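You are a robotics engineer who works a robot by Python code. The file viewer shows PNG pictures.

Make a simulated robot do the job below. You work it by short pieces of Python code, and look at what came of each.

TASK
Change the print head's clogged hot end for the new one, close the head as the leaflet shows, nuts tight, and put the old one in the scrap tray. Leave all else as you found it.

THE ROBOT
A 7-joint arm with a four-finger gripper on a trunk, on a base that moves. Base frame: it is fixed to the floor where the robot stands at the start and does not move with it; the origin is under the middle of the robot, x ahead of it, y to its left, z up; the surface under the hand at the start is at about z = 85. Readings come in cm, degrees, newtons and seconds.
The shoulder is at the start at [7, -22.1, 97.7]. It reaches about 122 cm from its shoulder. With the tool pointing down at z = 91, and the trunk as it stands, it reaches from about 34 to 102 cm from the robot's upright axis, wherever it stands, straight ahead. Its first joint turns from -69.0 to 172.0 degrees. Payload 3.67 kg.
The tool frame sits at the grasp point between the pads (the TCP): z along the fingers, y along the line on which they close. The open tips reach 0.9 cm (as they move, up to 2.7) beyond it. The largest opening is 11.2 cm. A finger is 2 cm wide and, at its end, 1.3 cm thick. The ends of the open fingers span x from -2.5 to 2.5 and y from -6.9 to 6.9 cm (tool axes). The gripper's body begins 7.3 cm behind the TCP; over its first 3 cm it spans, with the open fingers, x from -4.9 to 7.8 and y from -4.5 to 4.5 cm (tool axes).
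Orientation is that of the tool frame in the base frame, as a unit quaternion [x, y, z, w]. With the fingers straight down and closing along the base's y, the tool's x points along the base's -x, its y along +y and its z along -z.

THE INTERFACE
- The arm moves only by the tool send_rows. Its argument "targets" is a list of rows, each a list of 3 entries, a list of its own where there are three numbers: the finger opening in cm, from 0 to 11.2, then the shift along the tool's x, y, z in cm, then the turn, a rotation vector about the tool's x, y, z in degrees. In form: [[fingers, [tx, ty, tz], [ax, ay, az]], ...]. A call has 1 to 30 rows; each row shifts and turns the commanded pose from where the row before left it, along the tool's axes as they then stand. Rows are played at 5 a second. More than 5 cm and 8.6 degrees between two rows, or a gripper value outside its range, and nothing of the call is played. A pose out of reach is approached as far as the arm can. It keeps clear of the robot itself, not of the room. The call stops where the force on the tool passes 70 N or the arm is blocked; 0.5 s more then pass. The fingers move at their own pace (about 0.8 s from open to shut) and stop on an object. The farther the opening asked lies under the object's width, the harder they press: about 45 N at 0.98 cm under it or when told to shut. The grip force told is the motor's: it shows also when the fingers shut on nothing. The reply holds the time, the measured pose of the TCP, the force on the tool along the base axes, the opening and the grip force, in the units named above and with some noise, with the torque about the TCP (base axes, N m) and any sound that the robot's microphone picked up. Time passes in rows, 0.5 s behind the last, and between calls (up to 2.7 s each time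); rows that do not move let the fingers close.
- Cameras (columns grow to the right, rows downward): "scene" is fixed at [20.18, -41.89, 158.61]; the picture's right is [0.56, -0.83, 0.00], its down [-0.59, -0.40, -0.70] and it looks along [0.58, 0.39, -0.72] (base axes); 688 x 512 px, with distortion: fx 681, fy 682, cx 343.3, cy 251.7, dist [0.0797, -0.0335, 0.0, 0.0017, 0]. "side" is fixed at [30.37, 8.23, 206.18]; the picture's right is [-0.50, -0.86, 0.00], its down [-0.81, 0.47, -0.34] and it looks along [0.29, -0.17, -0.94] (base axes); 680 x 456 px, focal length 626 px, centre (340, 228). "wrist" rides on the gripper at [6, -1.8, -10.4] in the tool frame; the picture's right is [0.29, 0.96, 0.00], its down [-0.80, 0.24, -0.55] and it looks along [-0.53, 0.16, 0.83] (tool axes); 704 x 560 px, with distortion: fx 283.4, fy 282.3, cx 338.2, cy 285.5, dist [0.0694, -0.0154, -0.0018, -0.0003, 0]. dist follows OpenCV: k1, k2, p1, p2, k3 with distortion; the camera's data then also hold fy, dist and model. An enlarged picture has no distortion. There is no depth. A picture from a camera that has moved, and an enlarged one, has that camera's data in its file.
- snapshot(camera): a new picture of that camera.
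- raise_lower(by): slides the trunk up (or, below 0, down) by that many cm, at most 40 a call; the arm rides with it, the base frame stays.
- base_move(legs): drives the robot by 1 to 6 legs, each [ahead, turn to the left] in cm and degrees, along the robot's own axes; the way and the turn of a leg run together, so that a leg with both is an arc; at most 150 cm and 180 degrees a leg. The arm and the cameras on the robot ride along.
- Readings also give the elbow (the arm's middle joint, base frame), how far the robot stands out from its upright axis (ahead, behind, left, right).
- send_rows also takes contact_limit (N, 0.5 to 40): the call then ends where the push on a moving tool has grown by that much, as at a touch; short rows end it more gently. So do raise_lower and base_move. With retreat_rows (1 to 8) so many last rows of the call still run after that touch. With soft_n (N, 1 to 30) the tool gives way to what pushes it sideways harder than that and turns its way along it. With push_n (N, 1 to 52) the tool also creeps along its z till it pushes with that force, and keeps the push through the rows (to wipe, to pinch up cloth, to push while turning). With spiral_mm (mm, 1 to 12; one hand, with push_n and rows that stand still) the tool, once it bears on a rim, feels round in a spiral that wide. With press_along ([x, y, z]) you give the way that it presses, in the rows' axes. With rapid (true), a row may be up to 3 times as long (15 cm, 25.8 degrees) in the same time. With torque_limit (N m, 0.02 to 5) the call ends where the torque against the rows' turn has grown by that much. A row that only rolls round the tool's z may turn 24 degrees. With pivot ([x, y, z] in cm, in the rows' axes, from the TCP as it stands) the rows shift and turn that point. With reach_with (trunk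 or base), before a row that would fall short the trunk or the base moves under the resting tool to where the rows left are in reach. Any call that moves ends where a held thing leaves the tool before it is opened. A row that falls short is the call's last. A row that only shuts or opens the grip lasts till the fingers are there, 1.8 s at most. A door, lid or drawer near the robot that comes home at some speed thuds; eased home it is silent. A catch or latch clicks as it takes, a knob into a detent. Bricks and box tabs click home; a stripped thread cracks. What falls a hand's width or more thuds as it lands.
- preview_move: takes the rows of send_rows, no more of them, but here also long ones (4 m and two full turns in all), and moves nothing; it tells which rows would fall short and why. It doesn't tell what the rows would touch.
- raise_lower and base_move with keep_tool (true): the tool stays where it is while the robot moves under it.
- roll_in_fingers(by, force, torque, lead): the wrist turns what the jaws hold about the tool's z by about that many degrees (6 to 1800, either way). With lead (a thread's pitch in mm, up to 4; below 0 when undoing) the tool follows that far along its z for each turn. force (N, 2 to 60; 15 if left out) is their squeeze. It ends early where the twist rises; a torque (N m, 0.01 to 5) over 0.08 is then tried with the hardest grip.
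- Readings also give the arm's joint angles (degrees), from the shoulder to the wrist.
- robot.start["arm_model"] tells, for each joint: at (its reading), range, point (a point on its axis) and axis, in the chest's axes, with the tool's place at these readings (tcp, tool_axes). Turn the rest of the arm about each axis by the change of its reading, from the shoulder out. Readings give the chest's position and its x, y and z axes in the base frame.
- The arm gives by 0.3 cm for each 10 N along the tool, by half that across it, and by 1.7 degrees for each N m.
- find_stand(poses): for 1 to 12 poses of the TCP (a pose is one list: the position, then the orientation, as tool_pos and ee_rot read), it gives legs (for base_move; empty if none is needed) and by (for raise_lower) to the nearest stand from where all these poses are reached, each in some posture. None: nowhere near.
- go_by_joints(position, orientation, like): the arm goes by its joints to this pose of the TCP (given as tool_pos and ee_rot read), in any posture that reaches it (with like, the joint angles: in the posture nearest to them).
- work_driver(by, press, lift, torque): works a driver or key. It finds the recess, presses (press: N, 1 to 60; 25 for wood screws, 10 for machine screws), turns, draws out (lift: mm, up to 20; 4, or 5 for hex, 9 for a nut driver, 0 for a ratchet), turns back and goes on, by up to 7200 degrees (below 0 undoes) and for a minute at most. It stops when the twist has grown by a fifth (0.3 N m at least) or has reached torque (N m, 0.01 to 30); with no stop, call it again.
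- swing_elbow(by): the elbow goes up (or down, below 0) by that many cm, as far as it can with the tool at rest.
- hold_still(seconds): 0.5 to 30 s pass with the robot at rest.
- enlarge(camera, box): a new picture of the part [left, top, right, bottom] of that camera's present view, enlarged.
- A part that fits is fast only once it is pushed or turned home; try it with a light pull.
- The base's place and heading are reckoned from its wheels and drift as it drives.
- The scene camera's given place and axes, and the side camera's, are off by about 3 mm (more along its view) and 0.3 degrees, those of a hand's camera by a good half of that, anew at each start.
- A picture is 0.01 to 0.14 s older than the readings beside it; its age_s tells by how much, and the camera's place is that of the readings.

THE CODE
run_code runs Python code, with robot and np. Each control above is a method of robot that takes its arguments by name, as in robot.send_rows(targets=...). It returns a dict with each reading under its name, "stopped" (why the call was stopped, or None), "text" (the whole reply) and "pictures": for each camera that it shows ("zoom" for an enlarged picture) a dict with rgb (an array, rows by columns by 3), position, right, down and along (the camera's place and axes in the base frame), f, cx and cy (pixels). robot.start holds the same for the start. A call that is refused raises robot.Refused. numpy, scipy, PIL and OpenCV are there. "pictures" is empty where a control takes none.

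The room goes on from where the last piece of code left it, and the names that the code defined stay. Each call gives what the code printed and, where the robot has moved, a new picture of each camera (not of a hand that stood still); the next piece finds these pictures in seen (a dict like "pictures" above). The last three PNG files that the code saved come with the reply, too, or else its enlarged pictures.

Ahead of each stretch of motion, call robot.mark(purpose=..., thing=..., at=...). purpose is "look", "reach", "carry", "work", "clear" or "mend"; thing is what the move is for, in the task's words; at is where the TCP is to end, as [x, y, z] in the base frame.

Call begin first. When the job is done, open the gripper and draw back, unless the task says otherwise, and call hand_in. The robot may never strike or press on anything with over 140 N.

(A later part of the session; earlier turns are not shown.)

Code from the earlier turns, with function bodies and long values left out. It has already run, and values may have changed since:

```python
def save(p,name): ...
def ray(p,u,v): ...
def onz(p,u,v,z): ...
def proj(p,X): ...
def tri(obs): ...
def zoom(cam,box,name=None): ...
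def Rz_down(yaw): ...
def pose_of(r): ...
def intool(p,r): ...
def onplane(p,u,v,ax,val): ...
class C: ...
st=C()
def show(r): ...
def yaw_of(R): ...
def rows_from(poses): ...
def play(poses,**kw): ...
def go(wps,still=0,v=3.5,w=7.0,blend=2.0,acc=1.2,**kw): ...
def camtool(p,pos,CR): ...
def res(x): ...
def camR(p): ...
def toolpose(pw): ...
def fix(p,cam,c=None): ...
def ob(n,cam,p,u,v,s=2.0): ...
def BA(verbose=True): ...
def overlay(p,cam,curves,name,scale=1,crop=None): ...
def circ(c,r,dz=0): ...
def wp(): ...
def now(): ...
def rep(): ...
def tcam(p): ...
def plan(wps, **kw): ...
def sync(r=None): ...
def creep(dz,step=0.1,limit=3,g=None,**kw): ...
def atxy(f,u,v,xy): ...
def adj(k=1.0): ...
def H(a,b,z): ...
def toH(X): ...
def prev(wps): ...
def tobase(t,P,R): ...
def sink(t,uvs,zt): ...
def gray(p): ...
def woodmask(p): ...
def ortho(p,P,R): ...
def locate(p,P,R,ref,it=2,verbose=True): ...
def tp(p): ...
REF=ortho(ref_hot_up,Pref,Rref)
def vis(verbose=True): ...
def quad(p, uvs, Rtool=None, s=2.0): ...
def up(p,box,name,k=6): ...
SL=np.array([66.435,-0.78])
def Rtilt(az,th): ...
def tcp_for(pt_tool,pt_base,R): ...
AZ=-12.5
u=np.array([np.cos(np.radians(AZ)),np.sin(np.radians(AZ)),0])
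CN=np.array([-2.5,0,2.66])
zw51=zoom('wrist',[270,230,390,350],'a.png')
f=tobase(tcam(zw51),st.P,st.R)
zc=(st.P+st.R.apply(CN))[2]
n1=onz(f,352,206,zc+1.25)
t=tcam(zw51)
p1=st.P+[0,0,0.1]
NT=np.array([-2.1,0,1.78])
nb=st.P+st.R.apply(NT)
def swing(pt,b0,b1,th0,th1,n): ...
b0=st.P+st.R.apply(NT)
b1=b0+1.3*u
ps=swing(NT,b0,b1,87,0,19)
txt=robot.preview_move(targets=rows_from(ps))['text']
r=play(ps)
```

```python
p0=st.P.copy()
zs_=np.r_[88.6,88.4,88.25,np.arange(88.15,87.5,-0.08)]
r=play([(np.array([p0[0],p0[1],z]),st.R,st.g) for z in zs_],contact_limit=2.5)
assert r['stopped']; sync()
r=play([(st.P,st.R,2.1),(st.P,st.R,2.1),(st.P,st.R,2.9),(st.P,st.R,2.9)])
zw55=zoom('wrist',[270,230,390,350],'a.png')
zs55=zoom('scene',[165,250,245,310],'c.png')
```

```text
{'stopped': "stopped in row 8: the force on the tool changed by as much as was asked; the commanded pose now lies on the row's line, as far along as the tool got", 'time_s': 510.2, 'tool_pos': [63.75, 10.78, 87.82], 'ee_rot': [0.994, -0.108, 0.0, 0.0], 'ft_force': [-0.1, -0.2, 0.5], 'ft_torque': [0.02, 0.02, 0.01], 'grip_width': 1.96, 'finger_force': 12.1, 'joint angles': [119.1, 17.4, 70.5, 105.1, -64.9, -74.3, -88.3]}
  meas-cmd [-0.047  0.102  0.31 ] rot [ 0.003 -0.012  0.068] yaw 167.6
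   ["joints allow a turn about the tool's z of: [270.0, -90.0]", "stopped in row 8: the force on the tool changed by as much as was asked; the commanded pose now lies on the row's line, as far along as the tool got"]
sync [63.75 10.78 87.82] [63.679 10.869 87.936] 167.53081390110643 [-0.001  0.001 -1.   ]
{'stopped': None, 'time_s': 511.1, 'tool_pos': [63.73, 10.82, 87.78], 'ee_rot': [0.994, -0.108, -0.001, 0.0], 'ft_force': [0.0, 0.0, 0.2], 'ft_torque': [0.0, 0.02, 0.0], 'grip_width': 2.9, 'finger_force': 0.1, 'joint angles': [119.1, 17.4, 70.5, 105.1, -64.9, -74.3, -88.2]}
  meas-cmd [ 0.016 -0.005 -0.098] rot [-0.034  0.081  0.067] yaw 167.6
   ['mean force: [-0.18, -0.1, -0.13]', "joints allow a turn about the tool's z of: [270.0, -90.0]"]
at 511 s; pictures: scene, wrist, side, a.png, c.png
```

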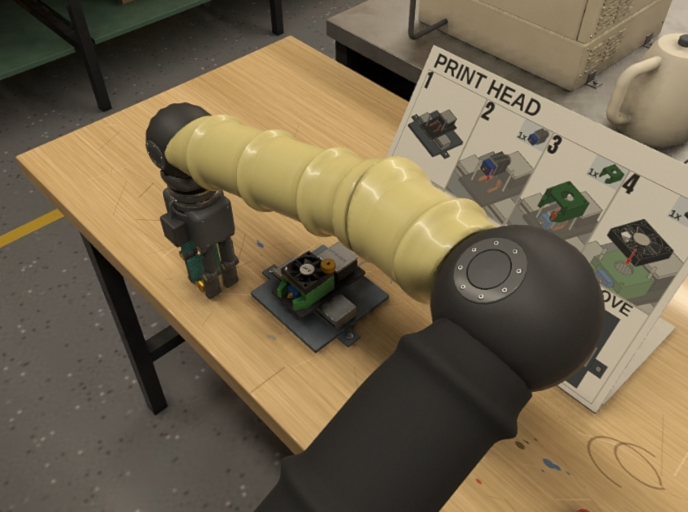

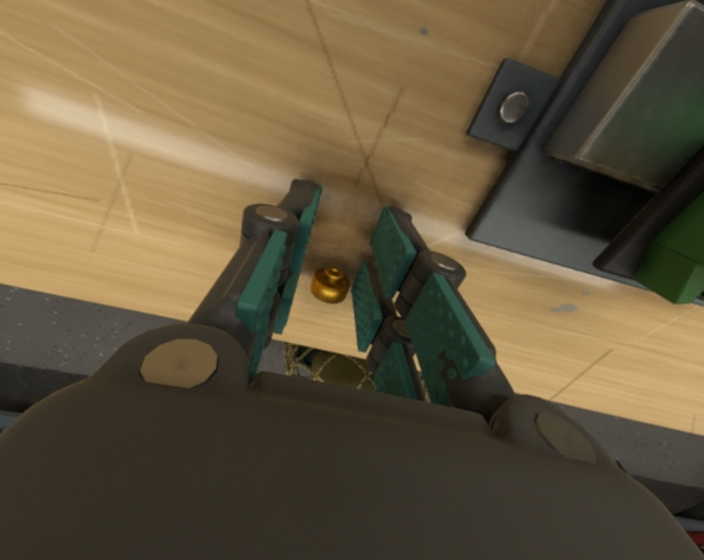

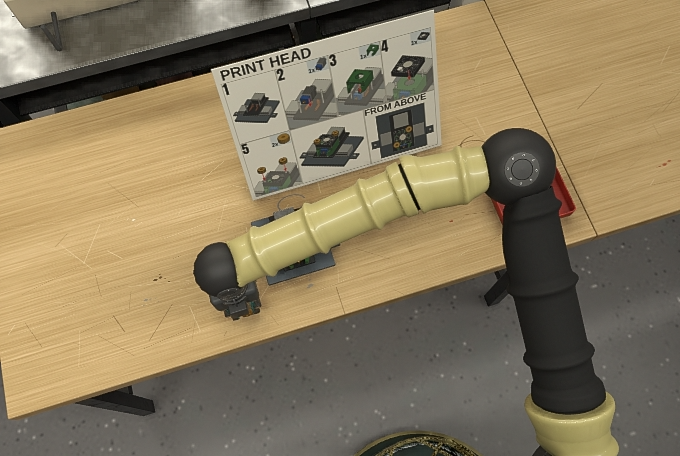

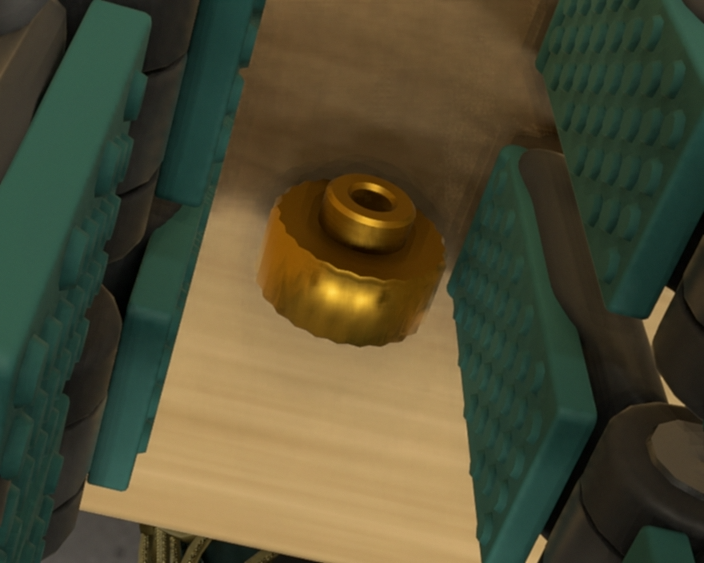

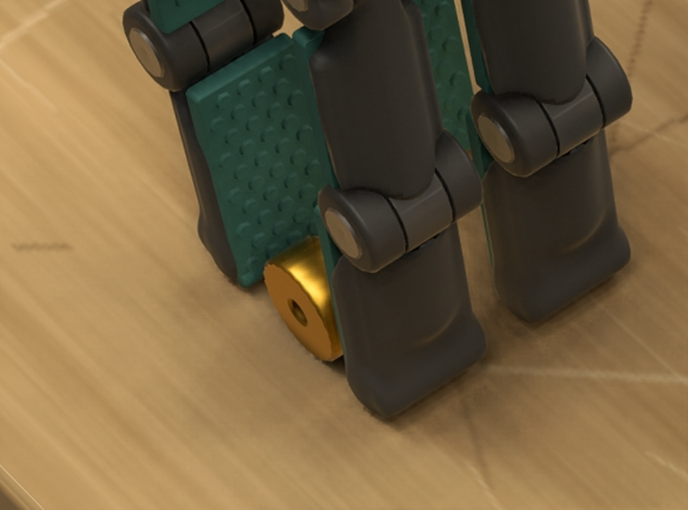

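```python
adj(0.5)
cl=onz(tcam(zw55),371,196,1.8); print('collar end',cl)
kb=st.P+st.R.apply([cl[0]-0.81,cl[1],1.8]); print('knurl centre',kb)
cA=st.P+st.R.apply(CN); cA[2]=85.65; cB=kb+0.68*u; cB[2]=85.6
st.g=3.4
pre=[(st.P+[0,0,0.2],st.R,3.4),(st.P+[0,0,0.45],st.R,3.4)]
ps=pre+swing(CN,cA,cB,0,87,20)
txt=robot.preview_move(targets=rows_from(ps))['text']; print(txt)
assert txt.startswith('every')
r=play(ps); assert not r['stopped']
adj(0.7); print(st.P+st.R.apply(CN),r['elbow'])
zw56=zoom('wrist',[270,230,390,350],'a.png')
zd56=zoom('side',[225,295,275,345],'b.png')
```

```text
collar end [-1.098  0.13   1.8  ]
knurl centre [61.812 11.132 86.059]
every row is in reach
{'stopped': None, 'time_s': 516.0, 'tool_pos': [60.09, 11.49, 88.43], 'ee_rot': [0.72, -0.078, 0.686, 0.072], 'ft_force': [-0.5, 0.9, -0.7], 'ft_torque': [-0.02, 0.02, 0.01], 'grip_width': 3.37, 'finger_force': 0.0, 'joint angles': [137.3, -16.1, 48.6, 128.3, -124.5, -99.7, -21.0]}
  meas-cmd [ 0.08  -0.041  0.194] rot [ 0.142 -0.245  0.316] yaw 167.82
   ["joints allow a turn about the tool's z of: [200.0, 0.0]"]
[62.533 10.961 85.715] [42.19, -5.41, 132.69]
at 516 s; pictures: scene, wrist, side, a.png, b.png
```

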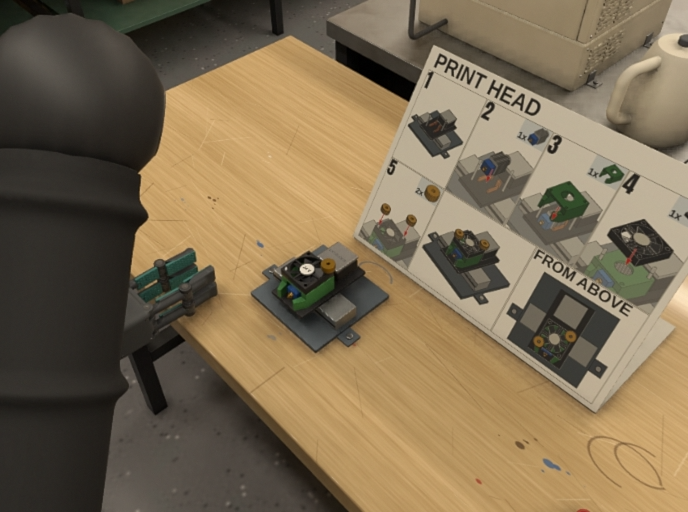

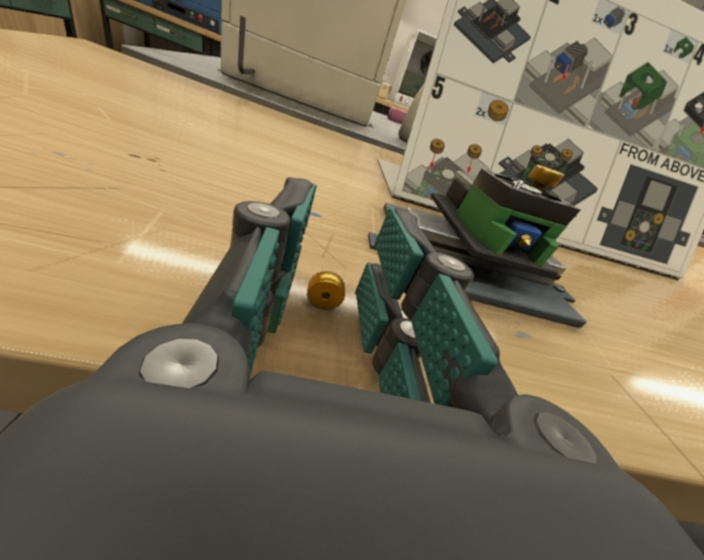

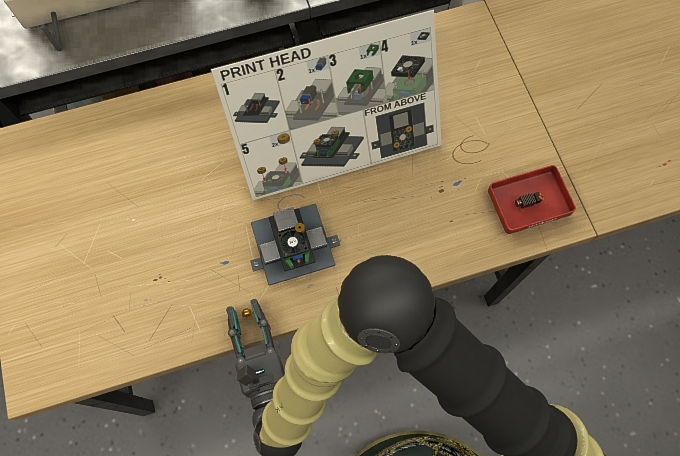

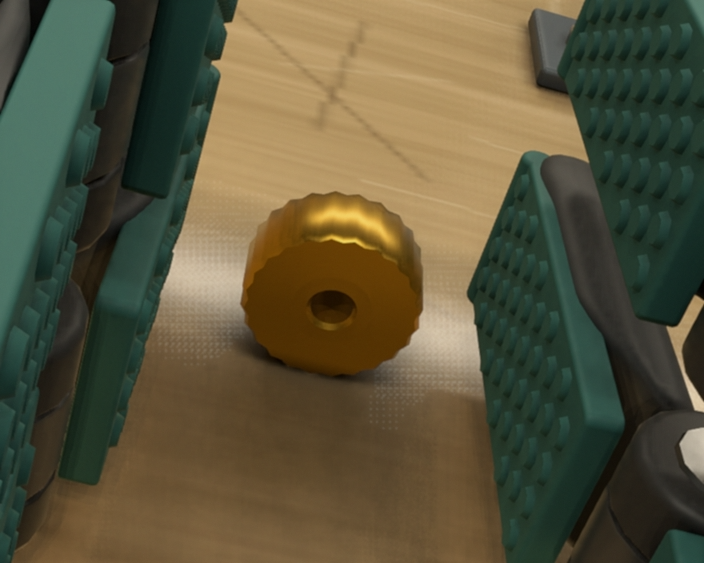

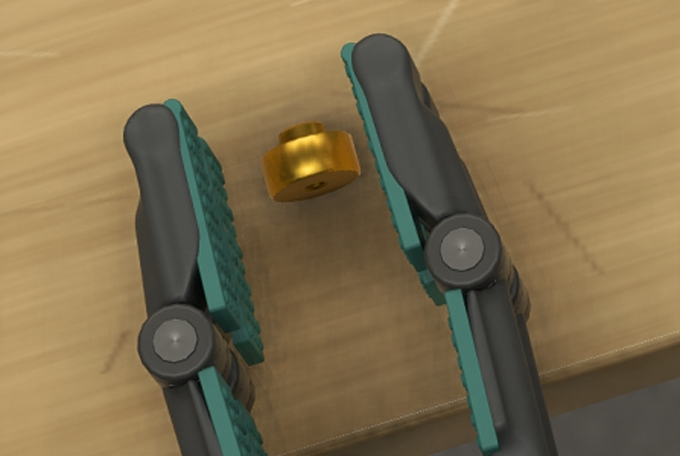

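```python
f=tobase(tcam(zw56),st.P,st.R); fc=onz(f,332,310,86.04); ft=st.R.inv().apply(fc-st.P); print(fc,ft,np.linalg.norm(onz(f,242,303,86.04)-onz(f,423,310,86.04)))
G=fc-st.R.apply([-1.72,0,1.62]); print(G,G-st.P,'corner z',(G+st.R.apply(CN))[2])
p0=st.P.copy()
r=play([(p0+(G-p0)*s_,st.R,3.4) for s_ in (0.4,0.8,1.0)],contact_limit=3)
assert not r['stopped']
r=play([(G,st.R,2.5),(G,st.R,1.6),(G,st.R,1.6),(G,st.R,1.6)])
zw57=zoom('wrist',[270,230,390,350],'a.png')
zd57=zoom('side',[225,295,275,345],'b.png')
```

```text
[61.136 11.222 86.04 ] [-2.246  0.042  1.226] 2.07606366723654
[59.639 11.545 87.839] [-0.419  0.05  -0.506] corner z 85.20907464225182
{'stopped': None, 'time_s': 517.1, 'tool_pos': [59.73, 11.43, 87.75], 'ee_rot': [0.72, -0.078, 0.685, 0.073], 'ft_force': [-0.5, -0.1, 1.0], 'ft_torque': [0.01, 0.02, 0.01], 'grip_width': 3.37, 'finger_force': 0.1, 'joint angles': [135.4, -15.4, 49.1, 128.5, -125.3, -101.8, -21.5]}
  meas-cmd [ 0.091 -0.115 -0.089] rot [-0.018  0.008  0.029] yaw 167.73
   ["joints allow a turn about the tool's z of: [200.0, 0.0]"]
{'stopped': None, 'time_s': 518.2, 'tool_pos': [59.76, 11.43, 87.73], 'ee_rot': [0.721, -0.077, 0.685, 0.072], 'ft_force': [1.0, 1.1, 0.4], 'ft_torque': [0.01, -0.02, -0.03], 'grip_width': 1.93, 'finger_force': 13.7, 'joint angles': [135.3, -15.4, 49.1, 128.5, -125.3, -101.8, -21.5]}
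  meas-cmd [ 0.121 -0.115 -0.109] rot [-0.006  0.086  0.199] yaw 167.9
   ['mean force: [-0.12, -0.03, 0.1]', "joints allow a turn about the tool's z of: [200.0, 0.0]"]
at 518 s; pictures: scene, wrist, side, a.png, b.png
```

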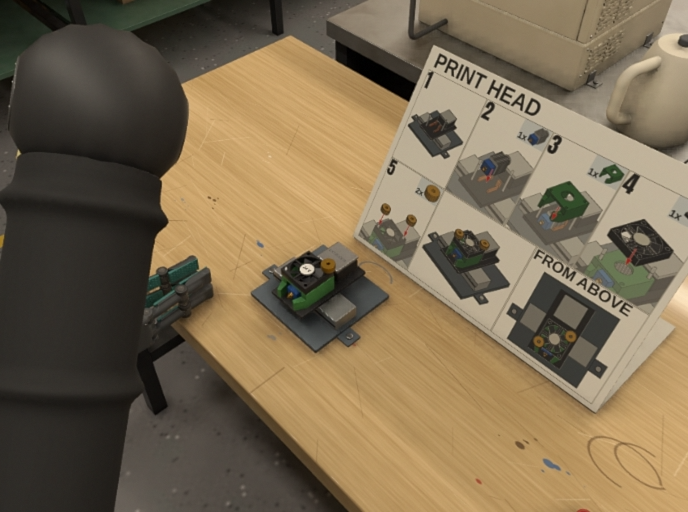

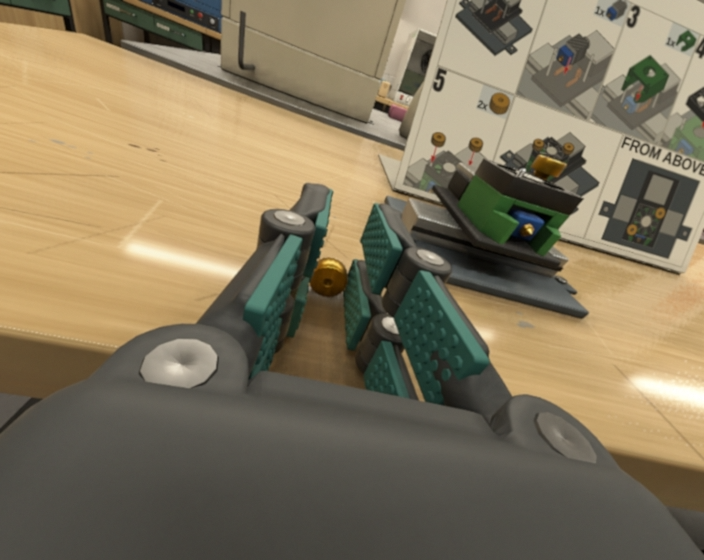

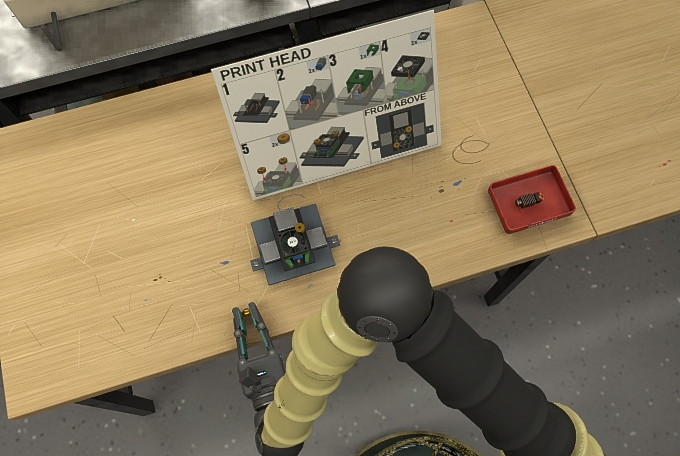

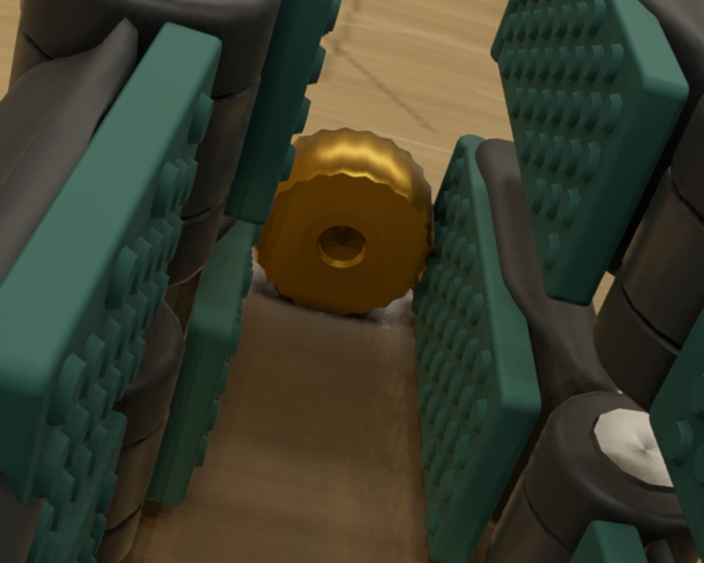

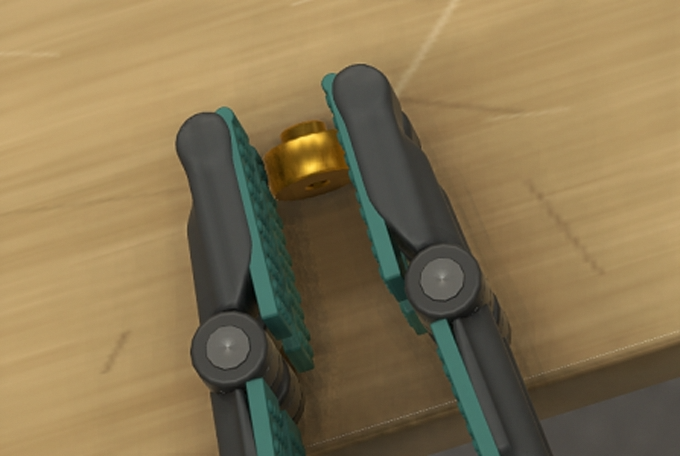

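```python
adj(0.6)
NT=np.array([-1.6,0,2.15])
pre=[(st.P+[0,0,z],st.R,st.g) for z in (0.25,0.7,1.1)]
b0=st.P+st.R.apply(NT)+[0,0,1.2]; b1=b0+1.0*u; b1[2]=86.8
ps=pre+swing(NT,b0,b1,87,0,19)
txt=robot.preview_move(targets=rows_from(ps))['text']; print(txt)
assert txt.startswith('every')
r=play(ps); assert not r['stopped']
adj(0.7); print(st.P)
zw58=zoom('wrist',[270,230,390,350],'b.png')
p0=st.P.copy()
zs_=np.r_[88.7,88.5,88.35,np.arange(88.25,87.5,-0.08)]
r=play([(np.array([p0[0],p0[1],z]),st.R,st.g) for z in zs_],contact_limit=2.5)
assert r['stopped']; sync()
zw59=zoom('wrist',[270,230,390,350],'a.png')
zs59=zoom('scene',[165,250,245,310],'c.png')
```

```text
every row is in reach
{'stopped': None, 'time_s': 523.0, 'tool_pos': [64.18, 10.55, 89.05], 'ee_rot': [0.994, -0.11, 0.001, 0.001], 'ft_force': [0.2, 0.6, -0.6], 'ft_torque': [0.02, -0.01, 0.0], 'grip_width': 1.93, 'finger_force': 13.8, 'joint angles': [119.6, 17.6, 70.7, 104.4, -64.3, -75.1, -88.9]}
  meas-cmd [-0.078  0.069  0.1  ] rot [-0.126 -0.101 -0.13 ] yaw 167.37
   ["joints allow a turn about the tool's z of: [270.0, -90.0]"]
[64.289 10.501 89.024]
{'stopped': "stopped in row 8: the force on the tool changed by as much as was asked; the commanded pose now lies on the row's line, as far along as the tool got", 'time_s': 525.2, 'tool_pos': [64.21, 10.49, 87.93], 'ee_rot': [0.994, -0.111, 0.001, 0.001], 'ft_force': [-0.5, 0.3, 1.0], 'ft_torque': [0.02, 0.01, -0.02], 'grip_width': 1.93, 'finger_force': 13.5, 'joint angles': [118.8, 17.7, 70.7, 104.7, -65.1, -74.8, -88.4]}
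  meas-cmd [-0.079 -0.011  0.4  ] rot [-0.047 -0.036 -0.108] yaw 167.26
   ["joints allow a turn about the tool's z of: [270.0, -90.0]", "stopped in row 8: the force on the tool changed by as much as was asked; the commanded pose now lies on the row's line, as far along as the tool got"]
sync [64.21 10.49 87.93] [64.074 10.429 88.041] 167.24297812108796 [ 0.    -0.002 -1.   ]
at 525 s; pictures: scene, wrist, side, b.png, a.png, c.png
```

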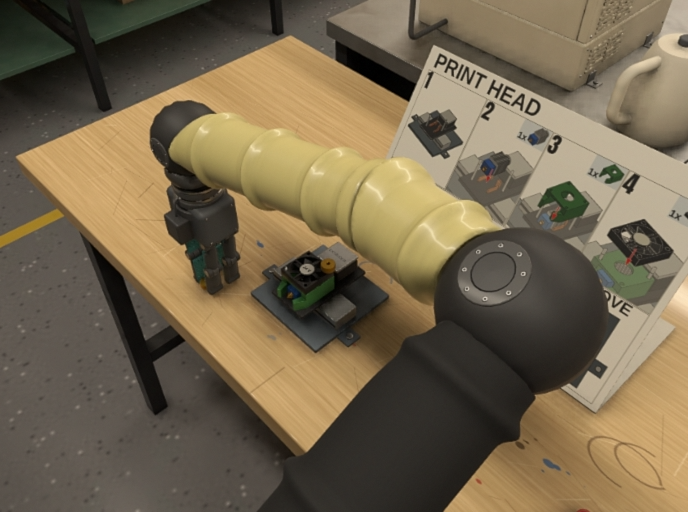

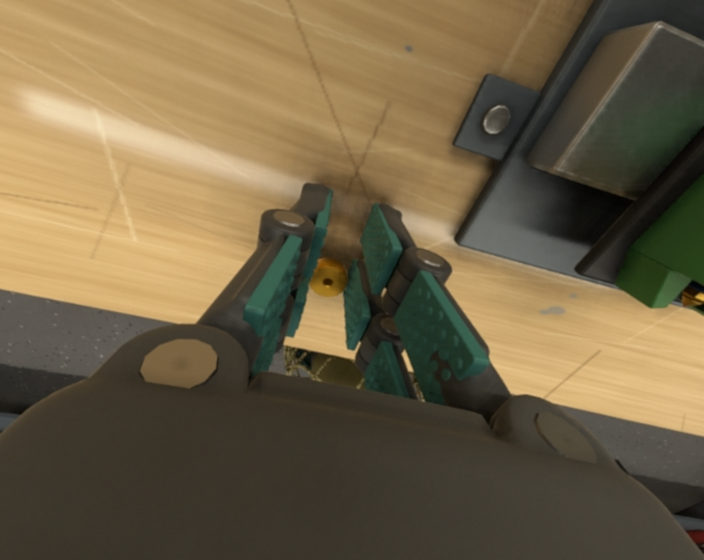

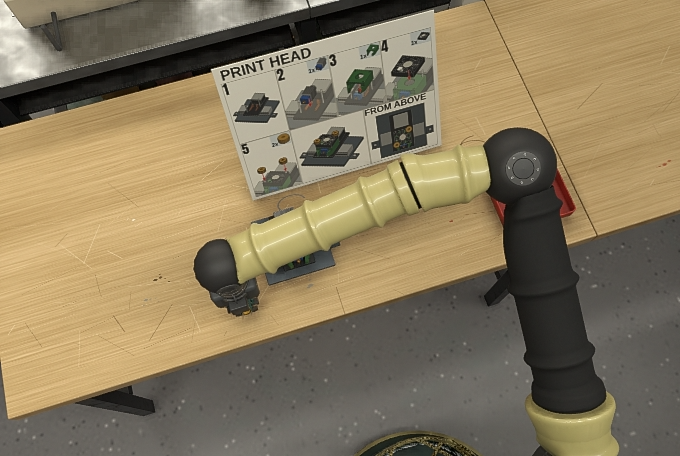

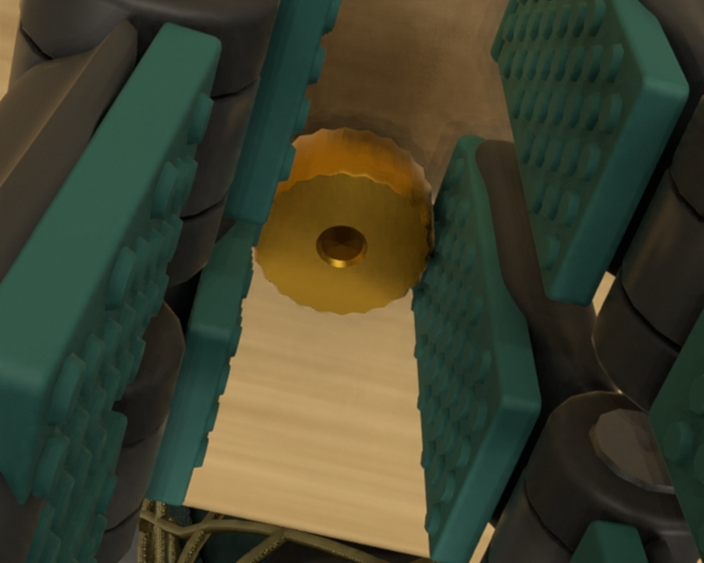

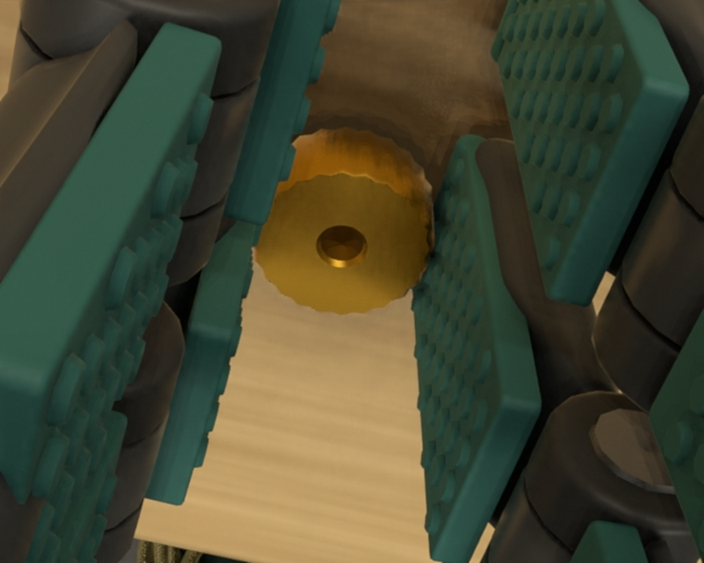

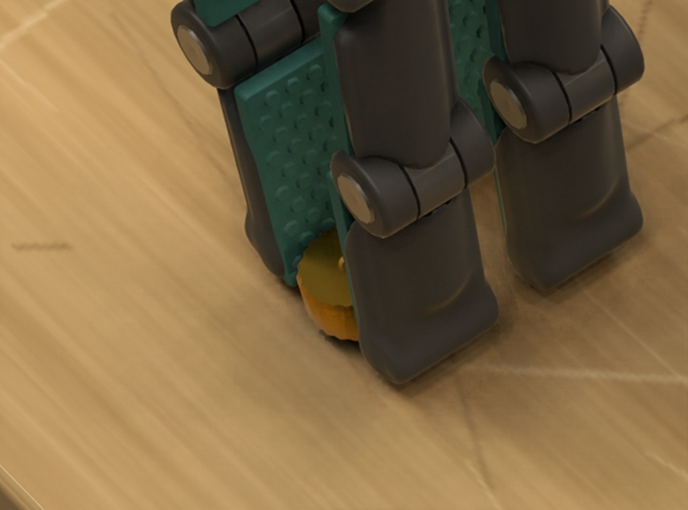

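```python
o=onz(tcam(zw59),342,246,1.65); print(o)
p0=st.P.copy(); G=p0+st.R.apply([o[0],o[1],0]); G[2]=p0[2]-0.03
r=play([(p0,st.R,2.1),(p0,st.R,3.0),(p0+[0,0,0.03],st.R,3.0)]+[(p0+(G-p0)*s_,st.R,3.0) for s_ in (0.2,0.55,0.87,1.0)],contact_limit=4)
rep()
zw60=zoom('wrist',[290,190,400,290],'a.png')
```

```text
[-1.7   -0.015  1.65 ]
{'stopped': None, 'time_s': 527.0, 'tool_pos': [62.48, 10.83, 88.16], 'ee_rot': [0.994, -0.111, 0.001, 0.001], 'ft_force': [-0.1, -0.1, 0.3], 'ft_torque': [0.0, -0.04, -0.02], 'grip_width': 3.08, 'finger_force': 0.1, 'joint angles': [119.5, 17.4, 70.6, 106.5, -64.9, -74.0, -86.7]}
  meas-cmd [-0.007 -0.019  0.205] rot [ 0.015 -0.093  0.013] yaw 167.26
   ["joints allow a turn about the tool's z of: [270.0, -90.0]"]
true [62.445 10.962 88.016] true-cmd [-0.042  0.112  0.061] rot [ 0.161 -0.026 -0.02 ]
at 527 s; pictures: scene, wrist, side, a.png
```

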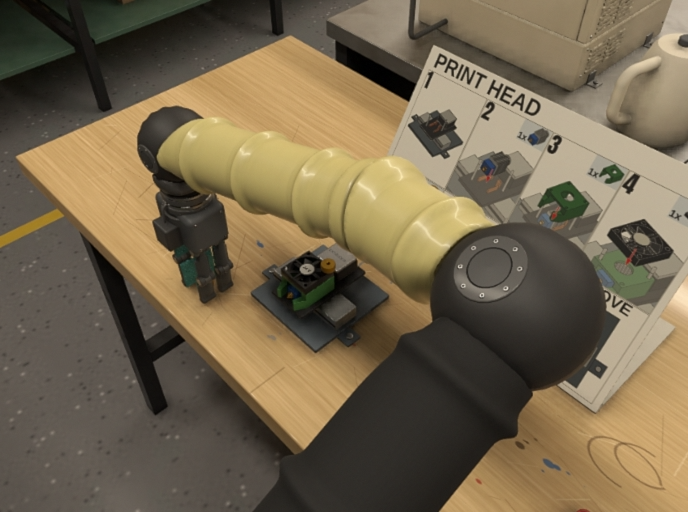

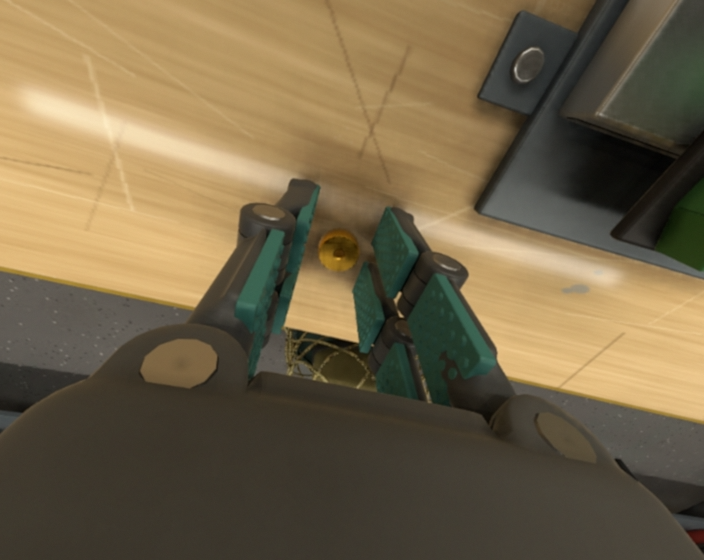

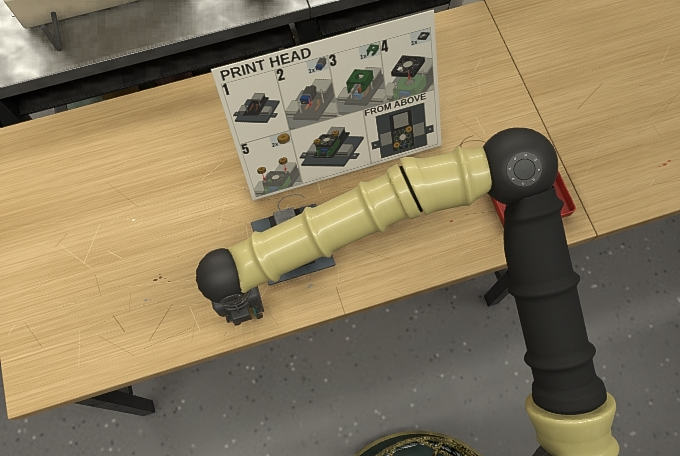

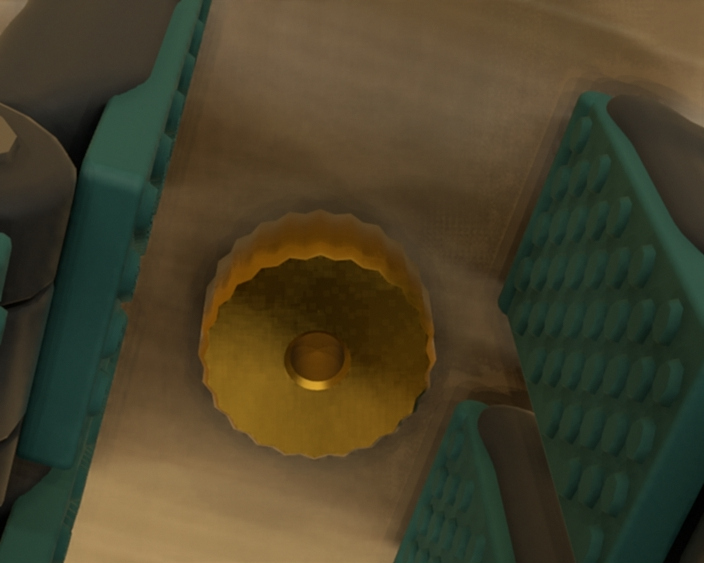

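```python
G=st.P-[0,0,0.1]
r=play([(G,st.R,2.2),(G,st.R,1.25),(G,st.R,1.25),(G,st.R,1.25)])
zw61=zoom('wrist',[290,190,400,290],'b.png')
adj(0.7)
robot.mark(purpose='carry',thing='front nut',at=[float(SL[0]),float(SL[1]),95.3])
p0=st.P.copy()
r=go([([p0[0],p0[1],97.0],None),([SL[0],SL[1]+0.05,99.2],167.5),([SL[0],SL[1]+0.05,97.7],167.5)],v=2.5,blend=2.5,still=1)
assert not r['stopped']
adj(0.7); print(st.P); ref2=wp()
zw62=zoom('wrist',[290,190,400,290],'a.png')
zs62=zoom('scene',[250,215,350,290],'c.png')
```

```text
{'stopped': None, 'time_s': 528.0, 'tool_pos': [62.47, 10.87, 88.12], 'ee_rot': [0.994, -0.111, 0.001, 0.0], 'ft_force': [-0.1, -0.2, -0.1], 'ft_torque': [-0.01, 0.01, -0.01], 'grip_width': 1.62, 'finger_force': 14.6, 'joint angles': [119.5, 17.4, 70.6, 106.6, -64.9, -73.9, -86.6]}
  meas-cmd [-0.017  0.021  0.265] rot [ 0.129 -0.106  0.013] yaw 167.26
   ['mean force: [-0.36, -0.44, 0.31]', "joints allow a turn about the tool's z of: [270.0, -90.0]"]
{'stopped': None, 'time_s': 530.8, 'tool_pos': [66.43, -0.76, 97.73], 'ee_rot': [0.994, -0.106, 0.0, 0.001], 'ft_force': [0.8, -0.1, 0.2], 'ft_torque': [-0.02, 0.02, 0.01], 'grip_width': 1.62, 'finger_force': 15.1, 'joint angles': [124.1, 29.1, 72.6, 104.8, -61.4, -83.6, -98.3]}
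  meas-cmd [-0.005 -0.03   0.03 ] rot [-0.114  0.012  0.326] yaw 167.83
   ["joints allow a turn about the tool's z of: [330.0, -80.0]"]
[66.478 -0.768 97.716]
at 531 s; pictures: scene, wrist, side, b.png, a.png, c.png
```

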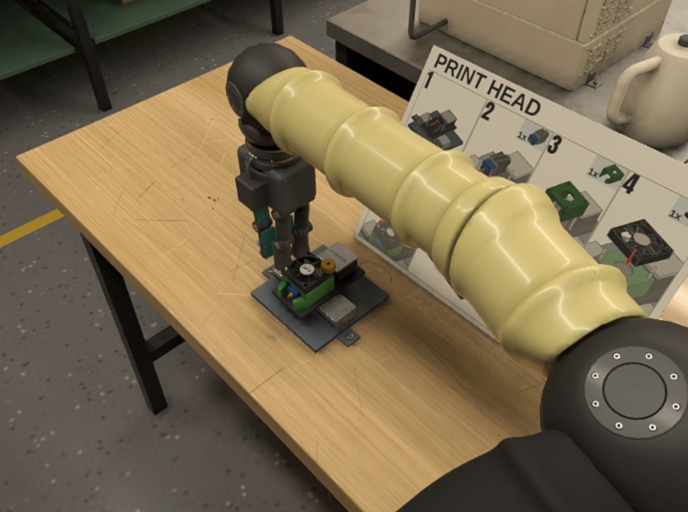

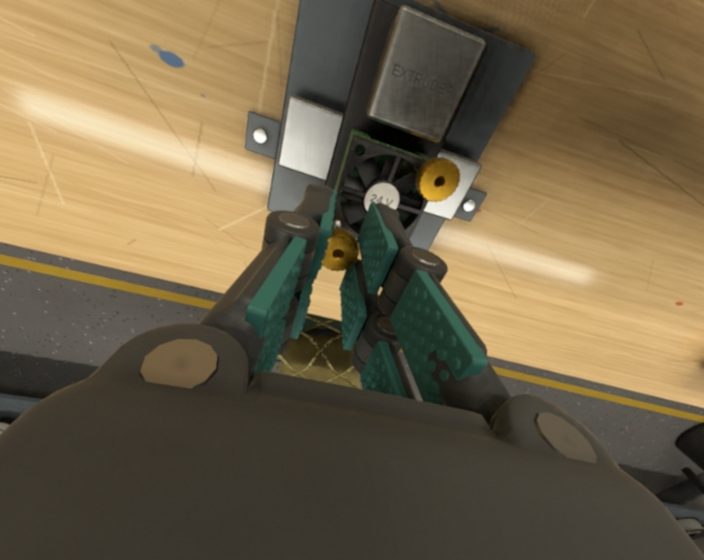

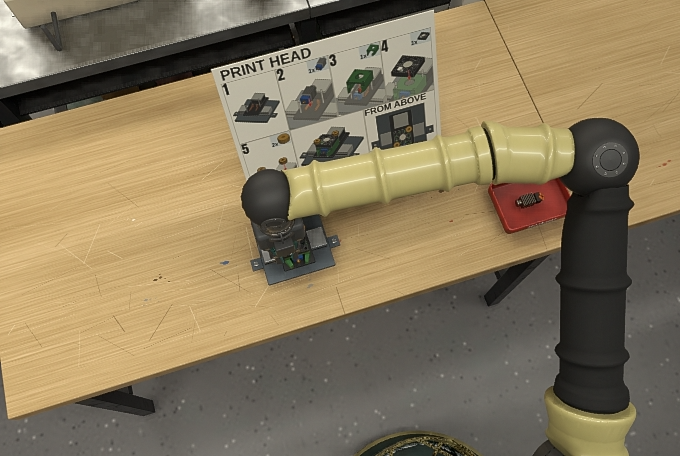

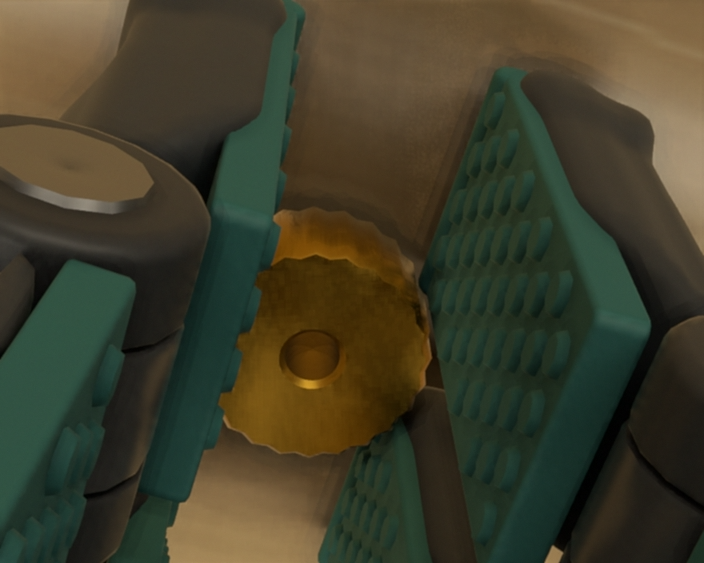

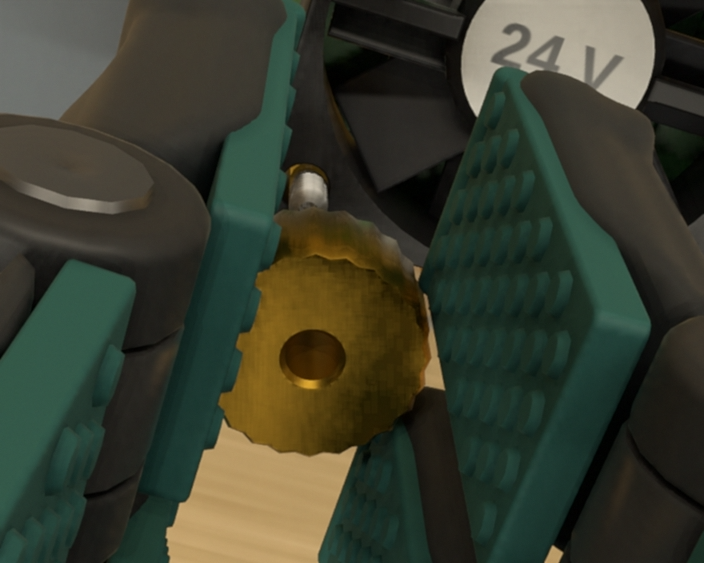

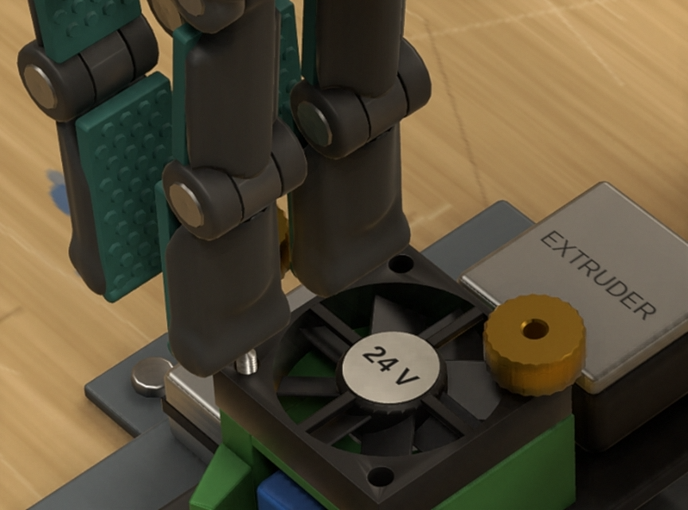

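```python
P2,R2=locate(ref2,*tp(ref2),REF)
print('stud in tool',onz(tcam(zw62),309,186,P2[2]-92.2),'map says',R2.inv().apply(np.r_[SL,92.2]-P2))
REF2=ortho(ref2,P2,R2)
S2=P2+R2.apply(onz(tcam(zw62),309,186,P2[2]-92.2)); print(S2,SL)
```

```text
n 94 rms 0.78 P [66.451 -0.839 97.644] yaw 167.75 z [ 0.001 -0.004 -1.   ] sd [0.01  0.007 0.006 0.019 0.046 0.005]
stud in tool [-0.002 -0.049  5.444] map says [-0.037 -0.076  5.443]
[66.464 -0.815 92.2  ] [66.435 -0.78 ]
at 531 s; pictures: none, as the robot has not moved
```

```python
S2=np.array([66.45,-0.80]); st.P=P2.copy()
def vis2():
    p=wp(); return locate(p,*tp(p),REF2)
r=go([([P2[0],P2[1]+0.04,95.8],None)],v=0.6,contact_limit=3)
Pv,Rv=vis2(); print(Pv+Rv.apply([0,0,2.85]),S2)
```

```text
{'stopped': None, 'time_s': 532.1, 'tool_pos': [66.61, -0.61, 95.78], 'ee_rot': [0.994, -0.106, 0.0, 0.001], 'ft_force': [0.5, 0.1, -0.5], 'ft_torque': [-0.04, -0.01, 0.04], 'grip_width': 1.62, 'finger_force': 15.1, 'joint angles': [123.3, 28.9, 71.6, 105.6, -62.3, -82.0, -97.9]}
  meas-cmd [ 0.159  0.189 -0.02 ] rot [-0.048 -0.012  0.167] yaw 167.83
   ["joints allow a turn about the tool's z of: [330.0, -80.0]"]
n 243 rms 1.19 P [66.492 -0.694 95.772] yaw 167.88 z [ 0.001 -0.004 -1.   ] sd [0.003 0.003 0.003 0.007 0.017 0.003]
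[66.495 -0.705 92.922] [66.45 -0.8 ]
at 532 s; pictures: scene, wrist, side
```

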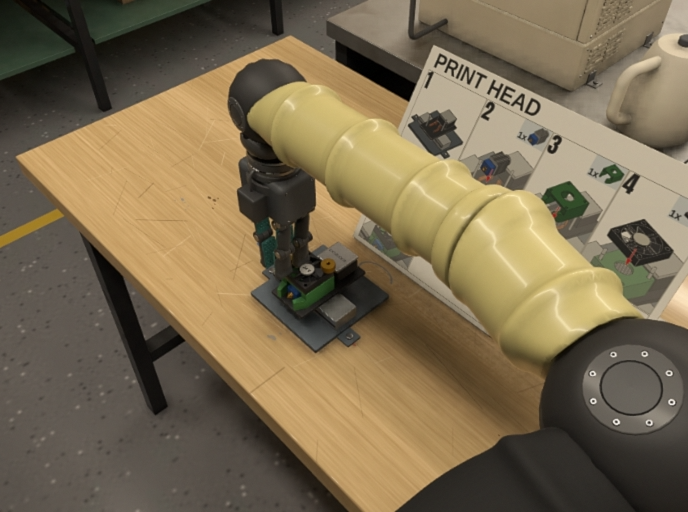

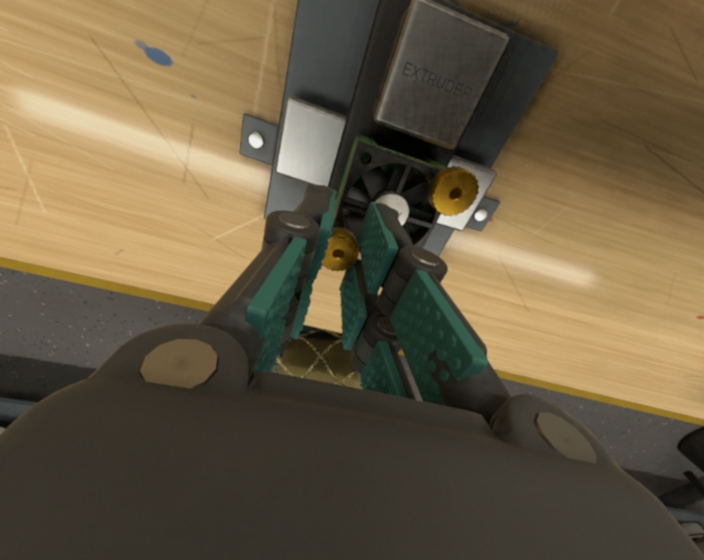

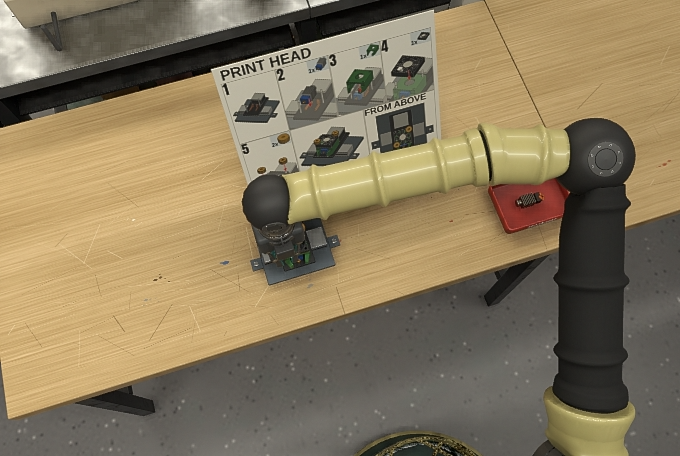

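```python
st.P=Pv.copy(); p0=st.P.copy()
r=play([(p0+[-0.035,-0.075,-0.07*(i+1)],st.R,st.g) for i in range(12)],contact_limit=4)
Pv,Rv=vis2(); print(Pv+Rv.apply([0,0,2.85]),S2)
zw63=zoom('wrist',[290,190,400,290],'a.png')
```

```text
{'stopped': "stopped in row 7: the force on the tool changed by as much as was asked; the commanded pose now lies on the row's line, as far along as the tool got", 'time_s': 534.0, 'tool_pos': [66.4, -0.77, 95.47], 'ee_rot': [0.994, -0.106, 0.0, 0.001], 'ft_force': [-1.3, 1.5, 0.5], 'ft_torque': [0.01, 0.02, 0.0], 'grip_width': 1.71, 'finger_force': 16.0, 'joint angles': [123.2, 29.1, 71.4, 105.9, -62.4, -81.7, -97.9]}
  meas-cmd [-0.057 -0.001  0.538] rot [-0.048 -0.012  0.167] yaw 167.83
   ["joints allow a turn about the tool's z of: [330.0, -80.0]", "stopped in row 7: the force on the tool changed by as much as was asked; the commanded pose now lies on the row's line, as far along as the tool got"]
n 233 rms 1.24 P [66.395 -0.812 95.4  ] yaw 167.87 z [-0.    -0.004 -1.   ] sd [0.003 0.003 0.003 0.007 0.018 0.004]
[66.394 -0.823 92.55 ] [66.45 -0.8 ]
at 534 s; pictures: scene, wrist, side, a.png
```

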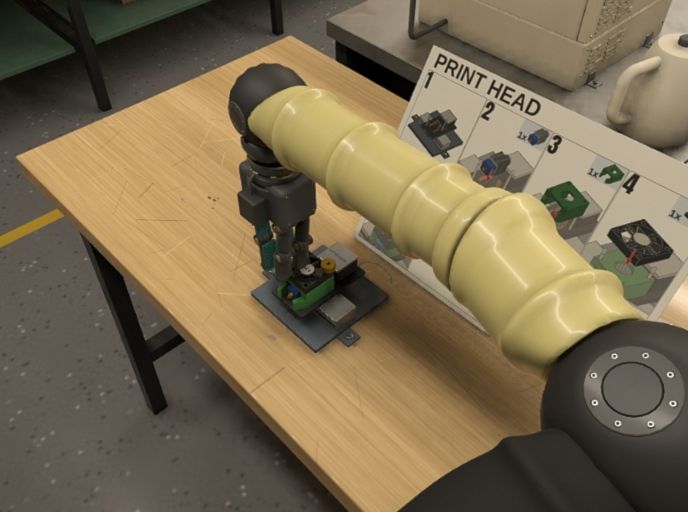

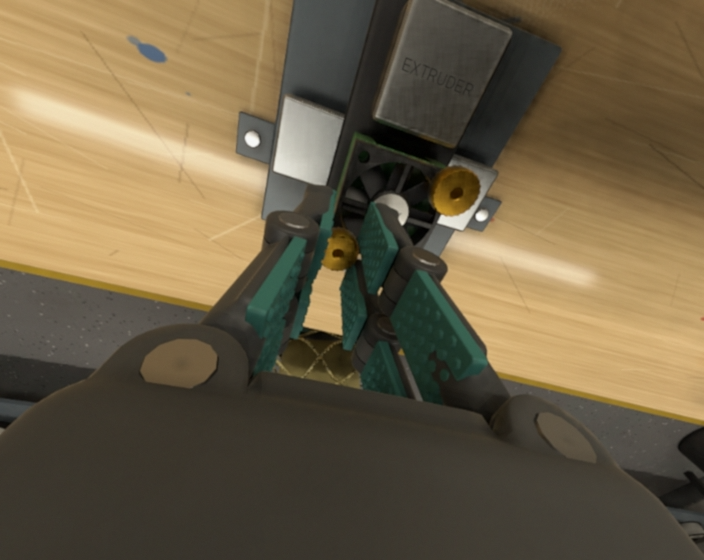

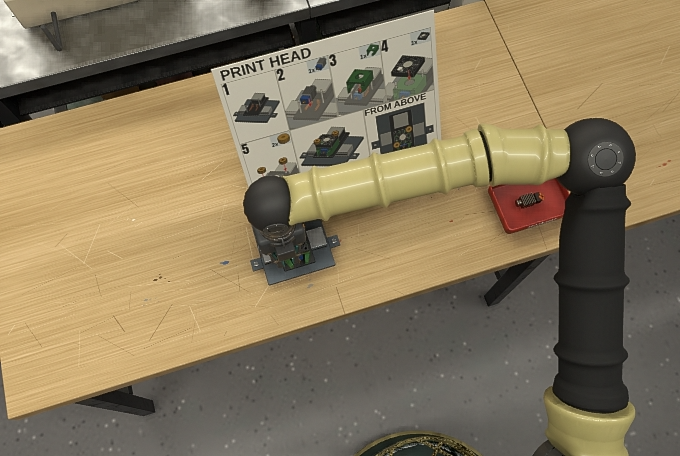

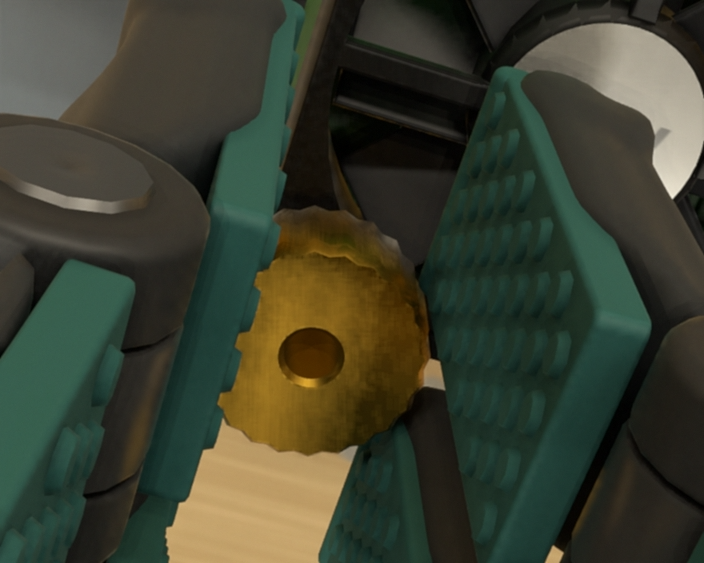

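```python
robot.mark(purpose='work',thing='front nut',at=[float(S2[0]),float(S2[1]),95.1])
z0=Pv[2]-onplane(tcam(zw63),311,356,0,0.0)[2]; print('top at start',z0)
r=robot.roll_in_fingers(by=720,force=15,torque=0.2,lead=0.7); st.r=r; print(r['text'])
zw64=zoom('wrist',[290,190,400,290],'a.png')
zs64=zoom('scene',[250,225,350,300],'c.png')
rep()
```

```text
top at start 93.74801224738604
time_s: 574.1
tool_pos: [66.5, -0.68, 95.24]
ee_rot: [0.115, 0.993, -0.002, -0.007]
ft_force: [0.1, -0.5, 0.3]
mean force: [0.37, -0.17, -0.23]
ft_torque: [0.02, 0.0, -0.02]
grip_width: 2.5
finger_force: 0.0
joint angles: [148.3, 11.5, 37.0, 105.6, -31.5, -58.5, 60.0]
elbow: [36.73, -30.28, 140.48]
trunk travel left (down, up): [-42.9, 41.1]
robot x, y, heading: [0.05, -0.09, 0.1]
stands out: [73.5, 28.0, 30.0, 38.7]
chest position: [-0.05, -0.04, 98.02]
chest axes: [[1.0, 0.0, -0.0002], [0.0, 1.0, 0.0002], [0.0002, -0.0002, 1.0]]
fingers rolled: 720.0
strokes: 5
true [66.531 -0.58  95.171] true-cmd [ 0.131  0.19  -0.299] rot [  1.177   0.09  178.817]
at 574 s; pictures: scene, wrist, side, a.png, c.png
```

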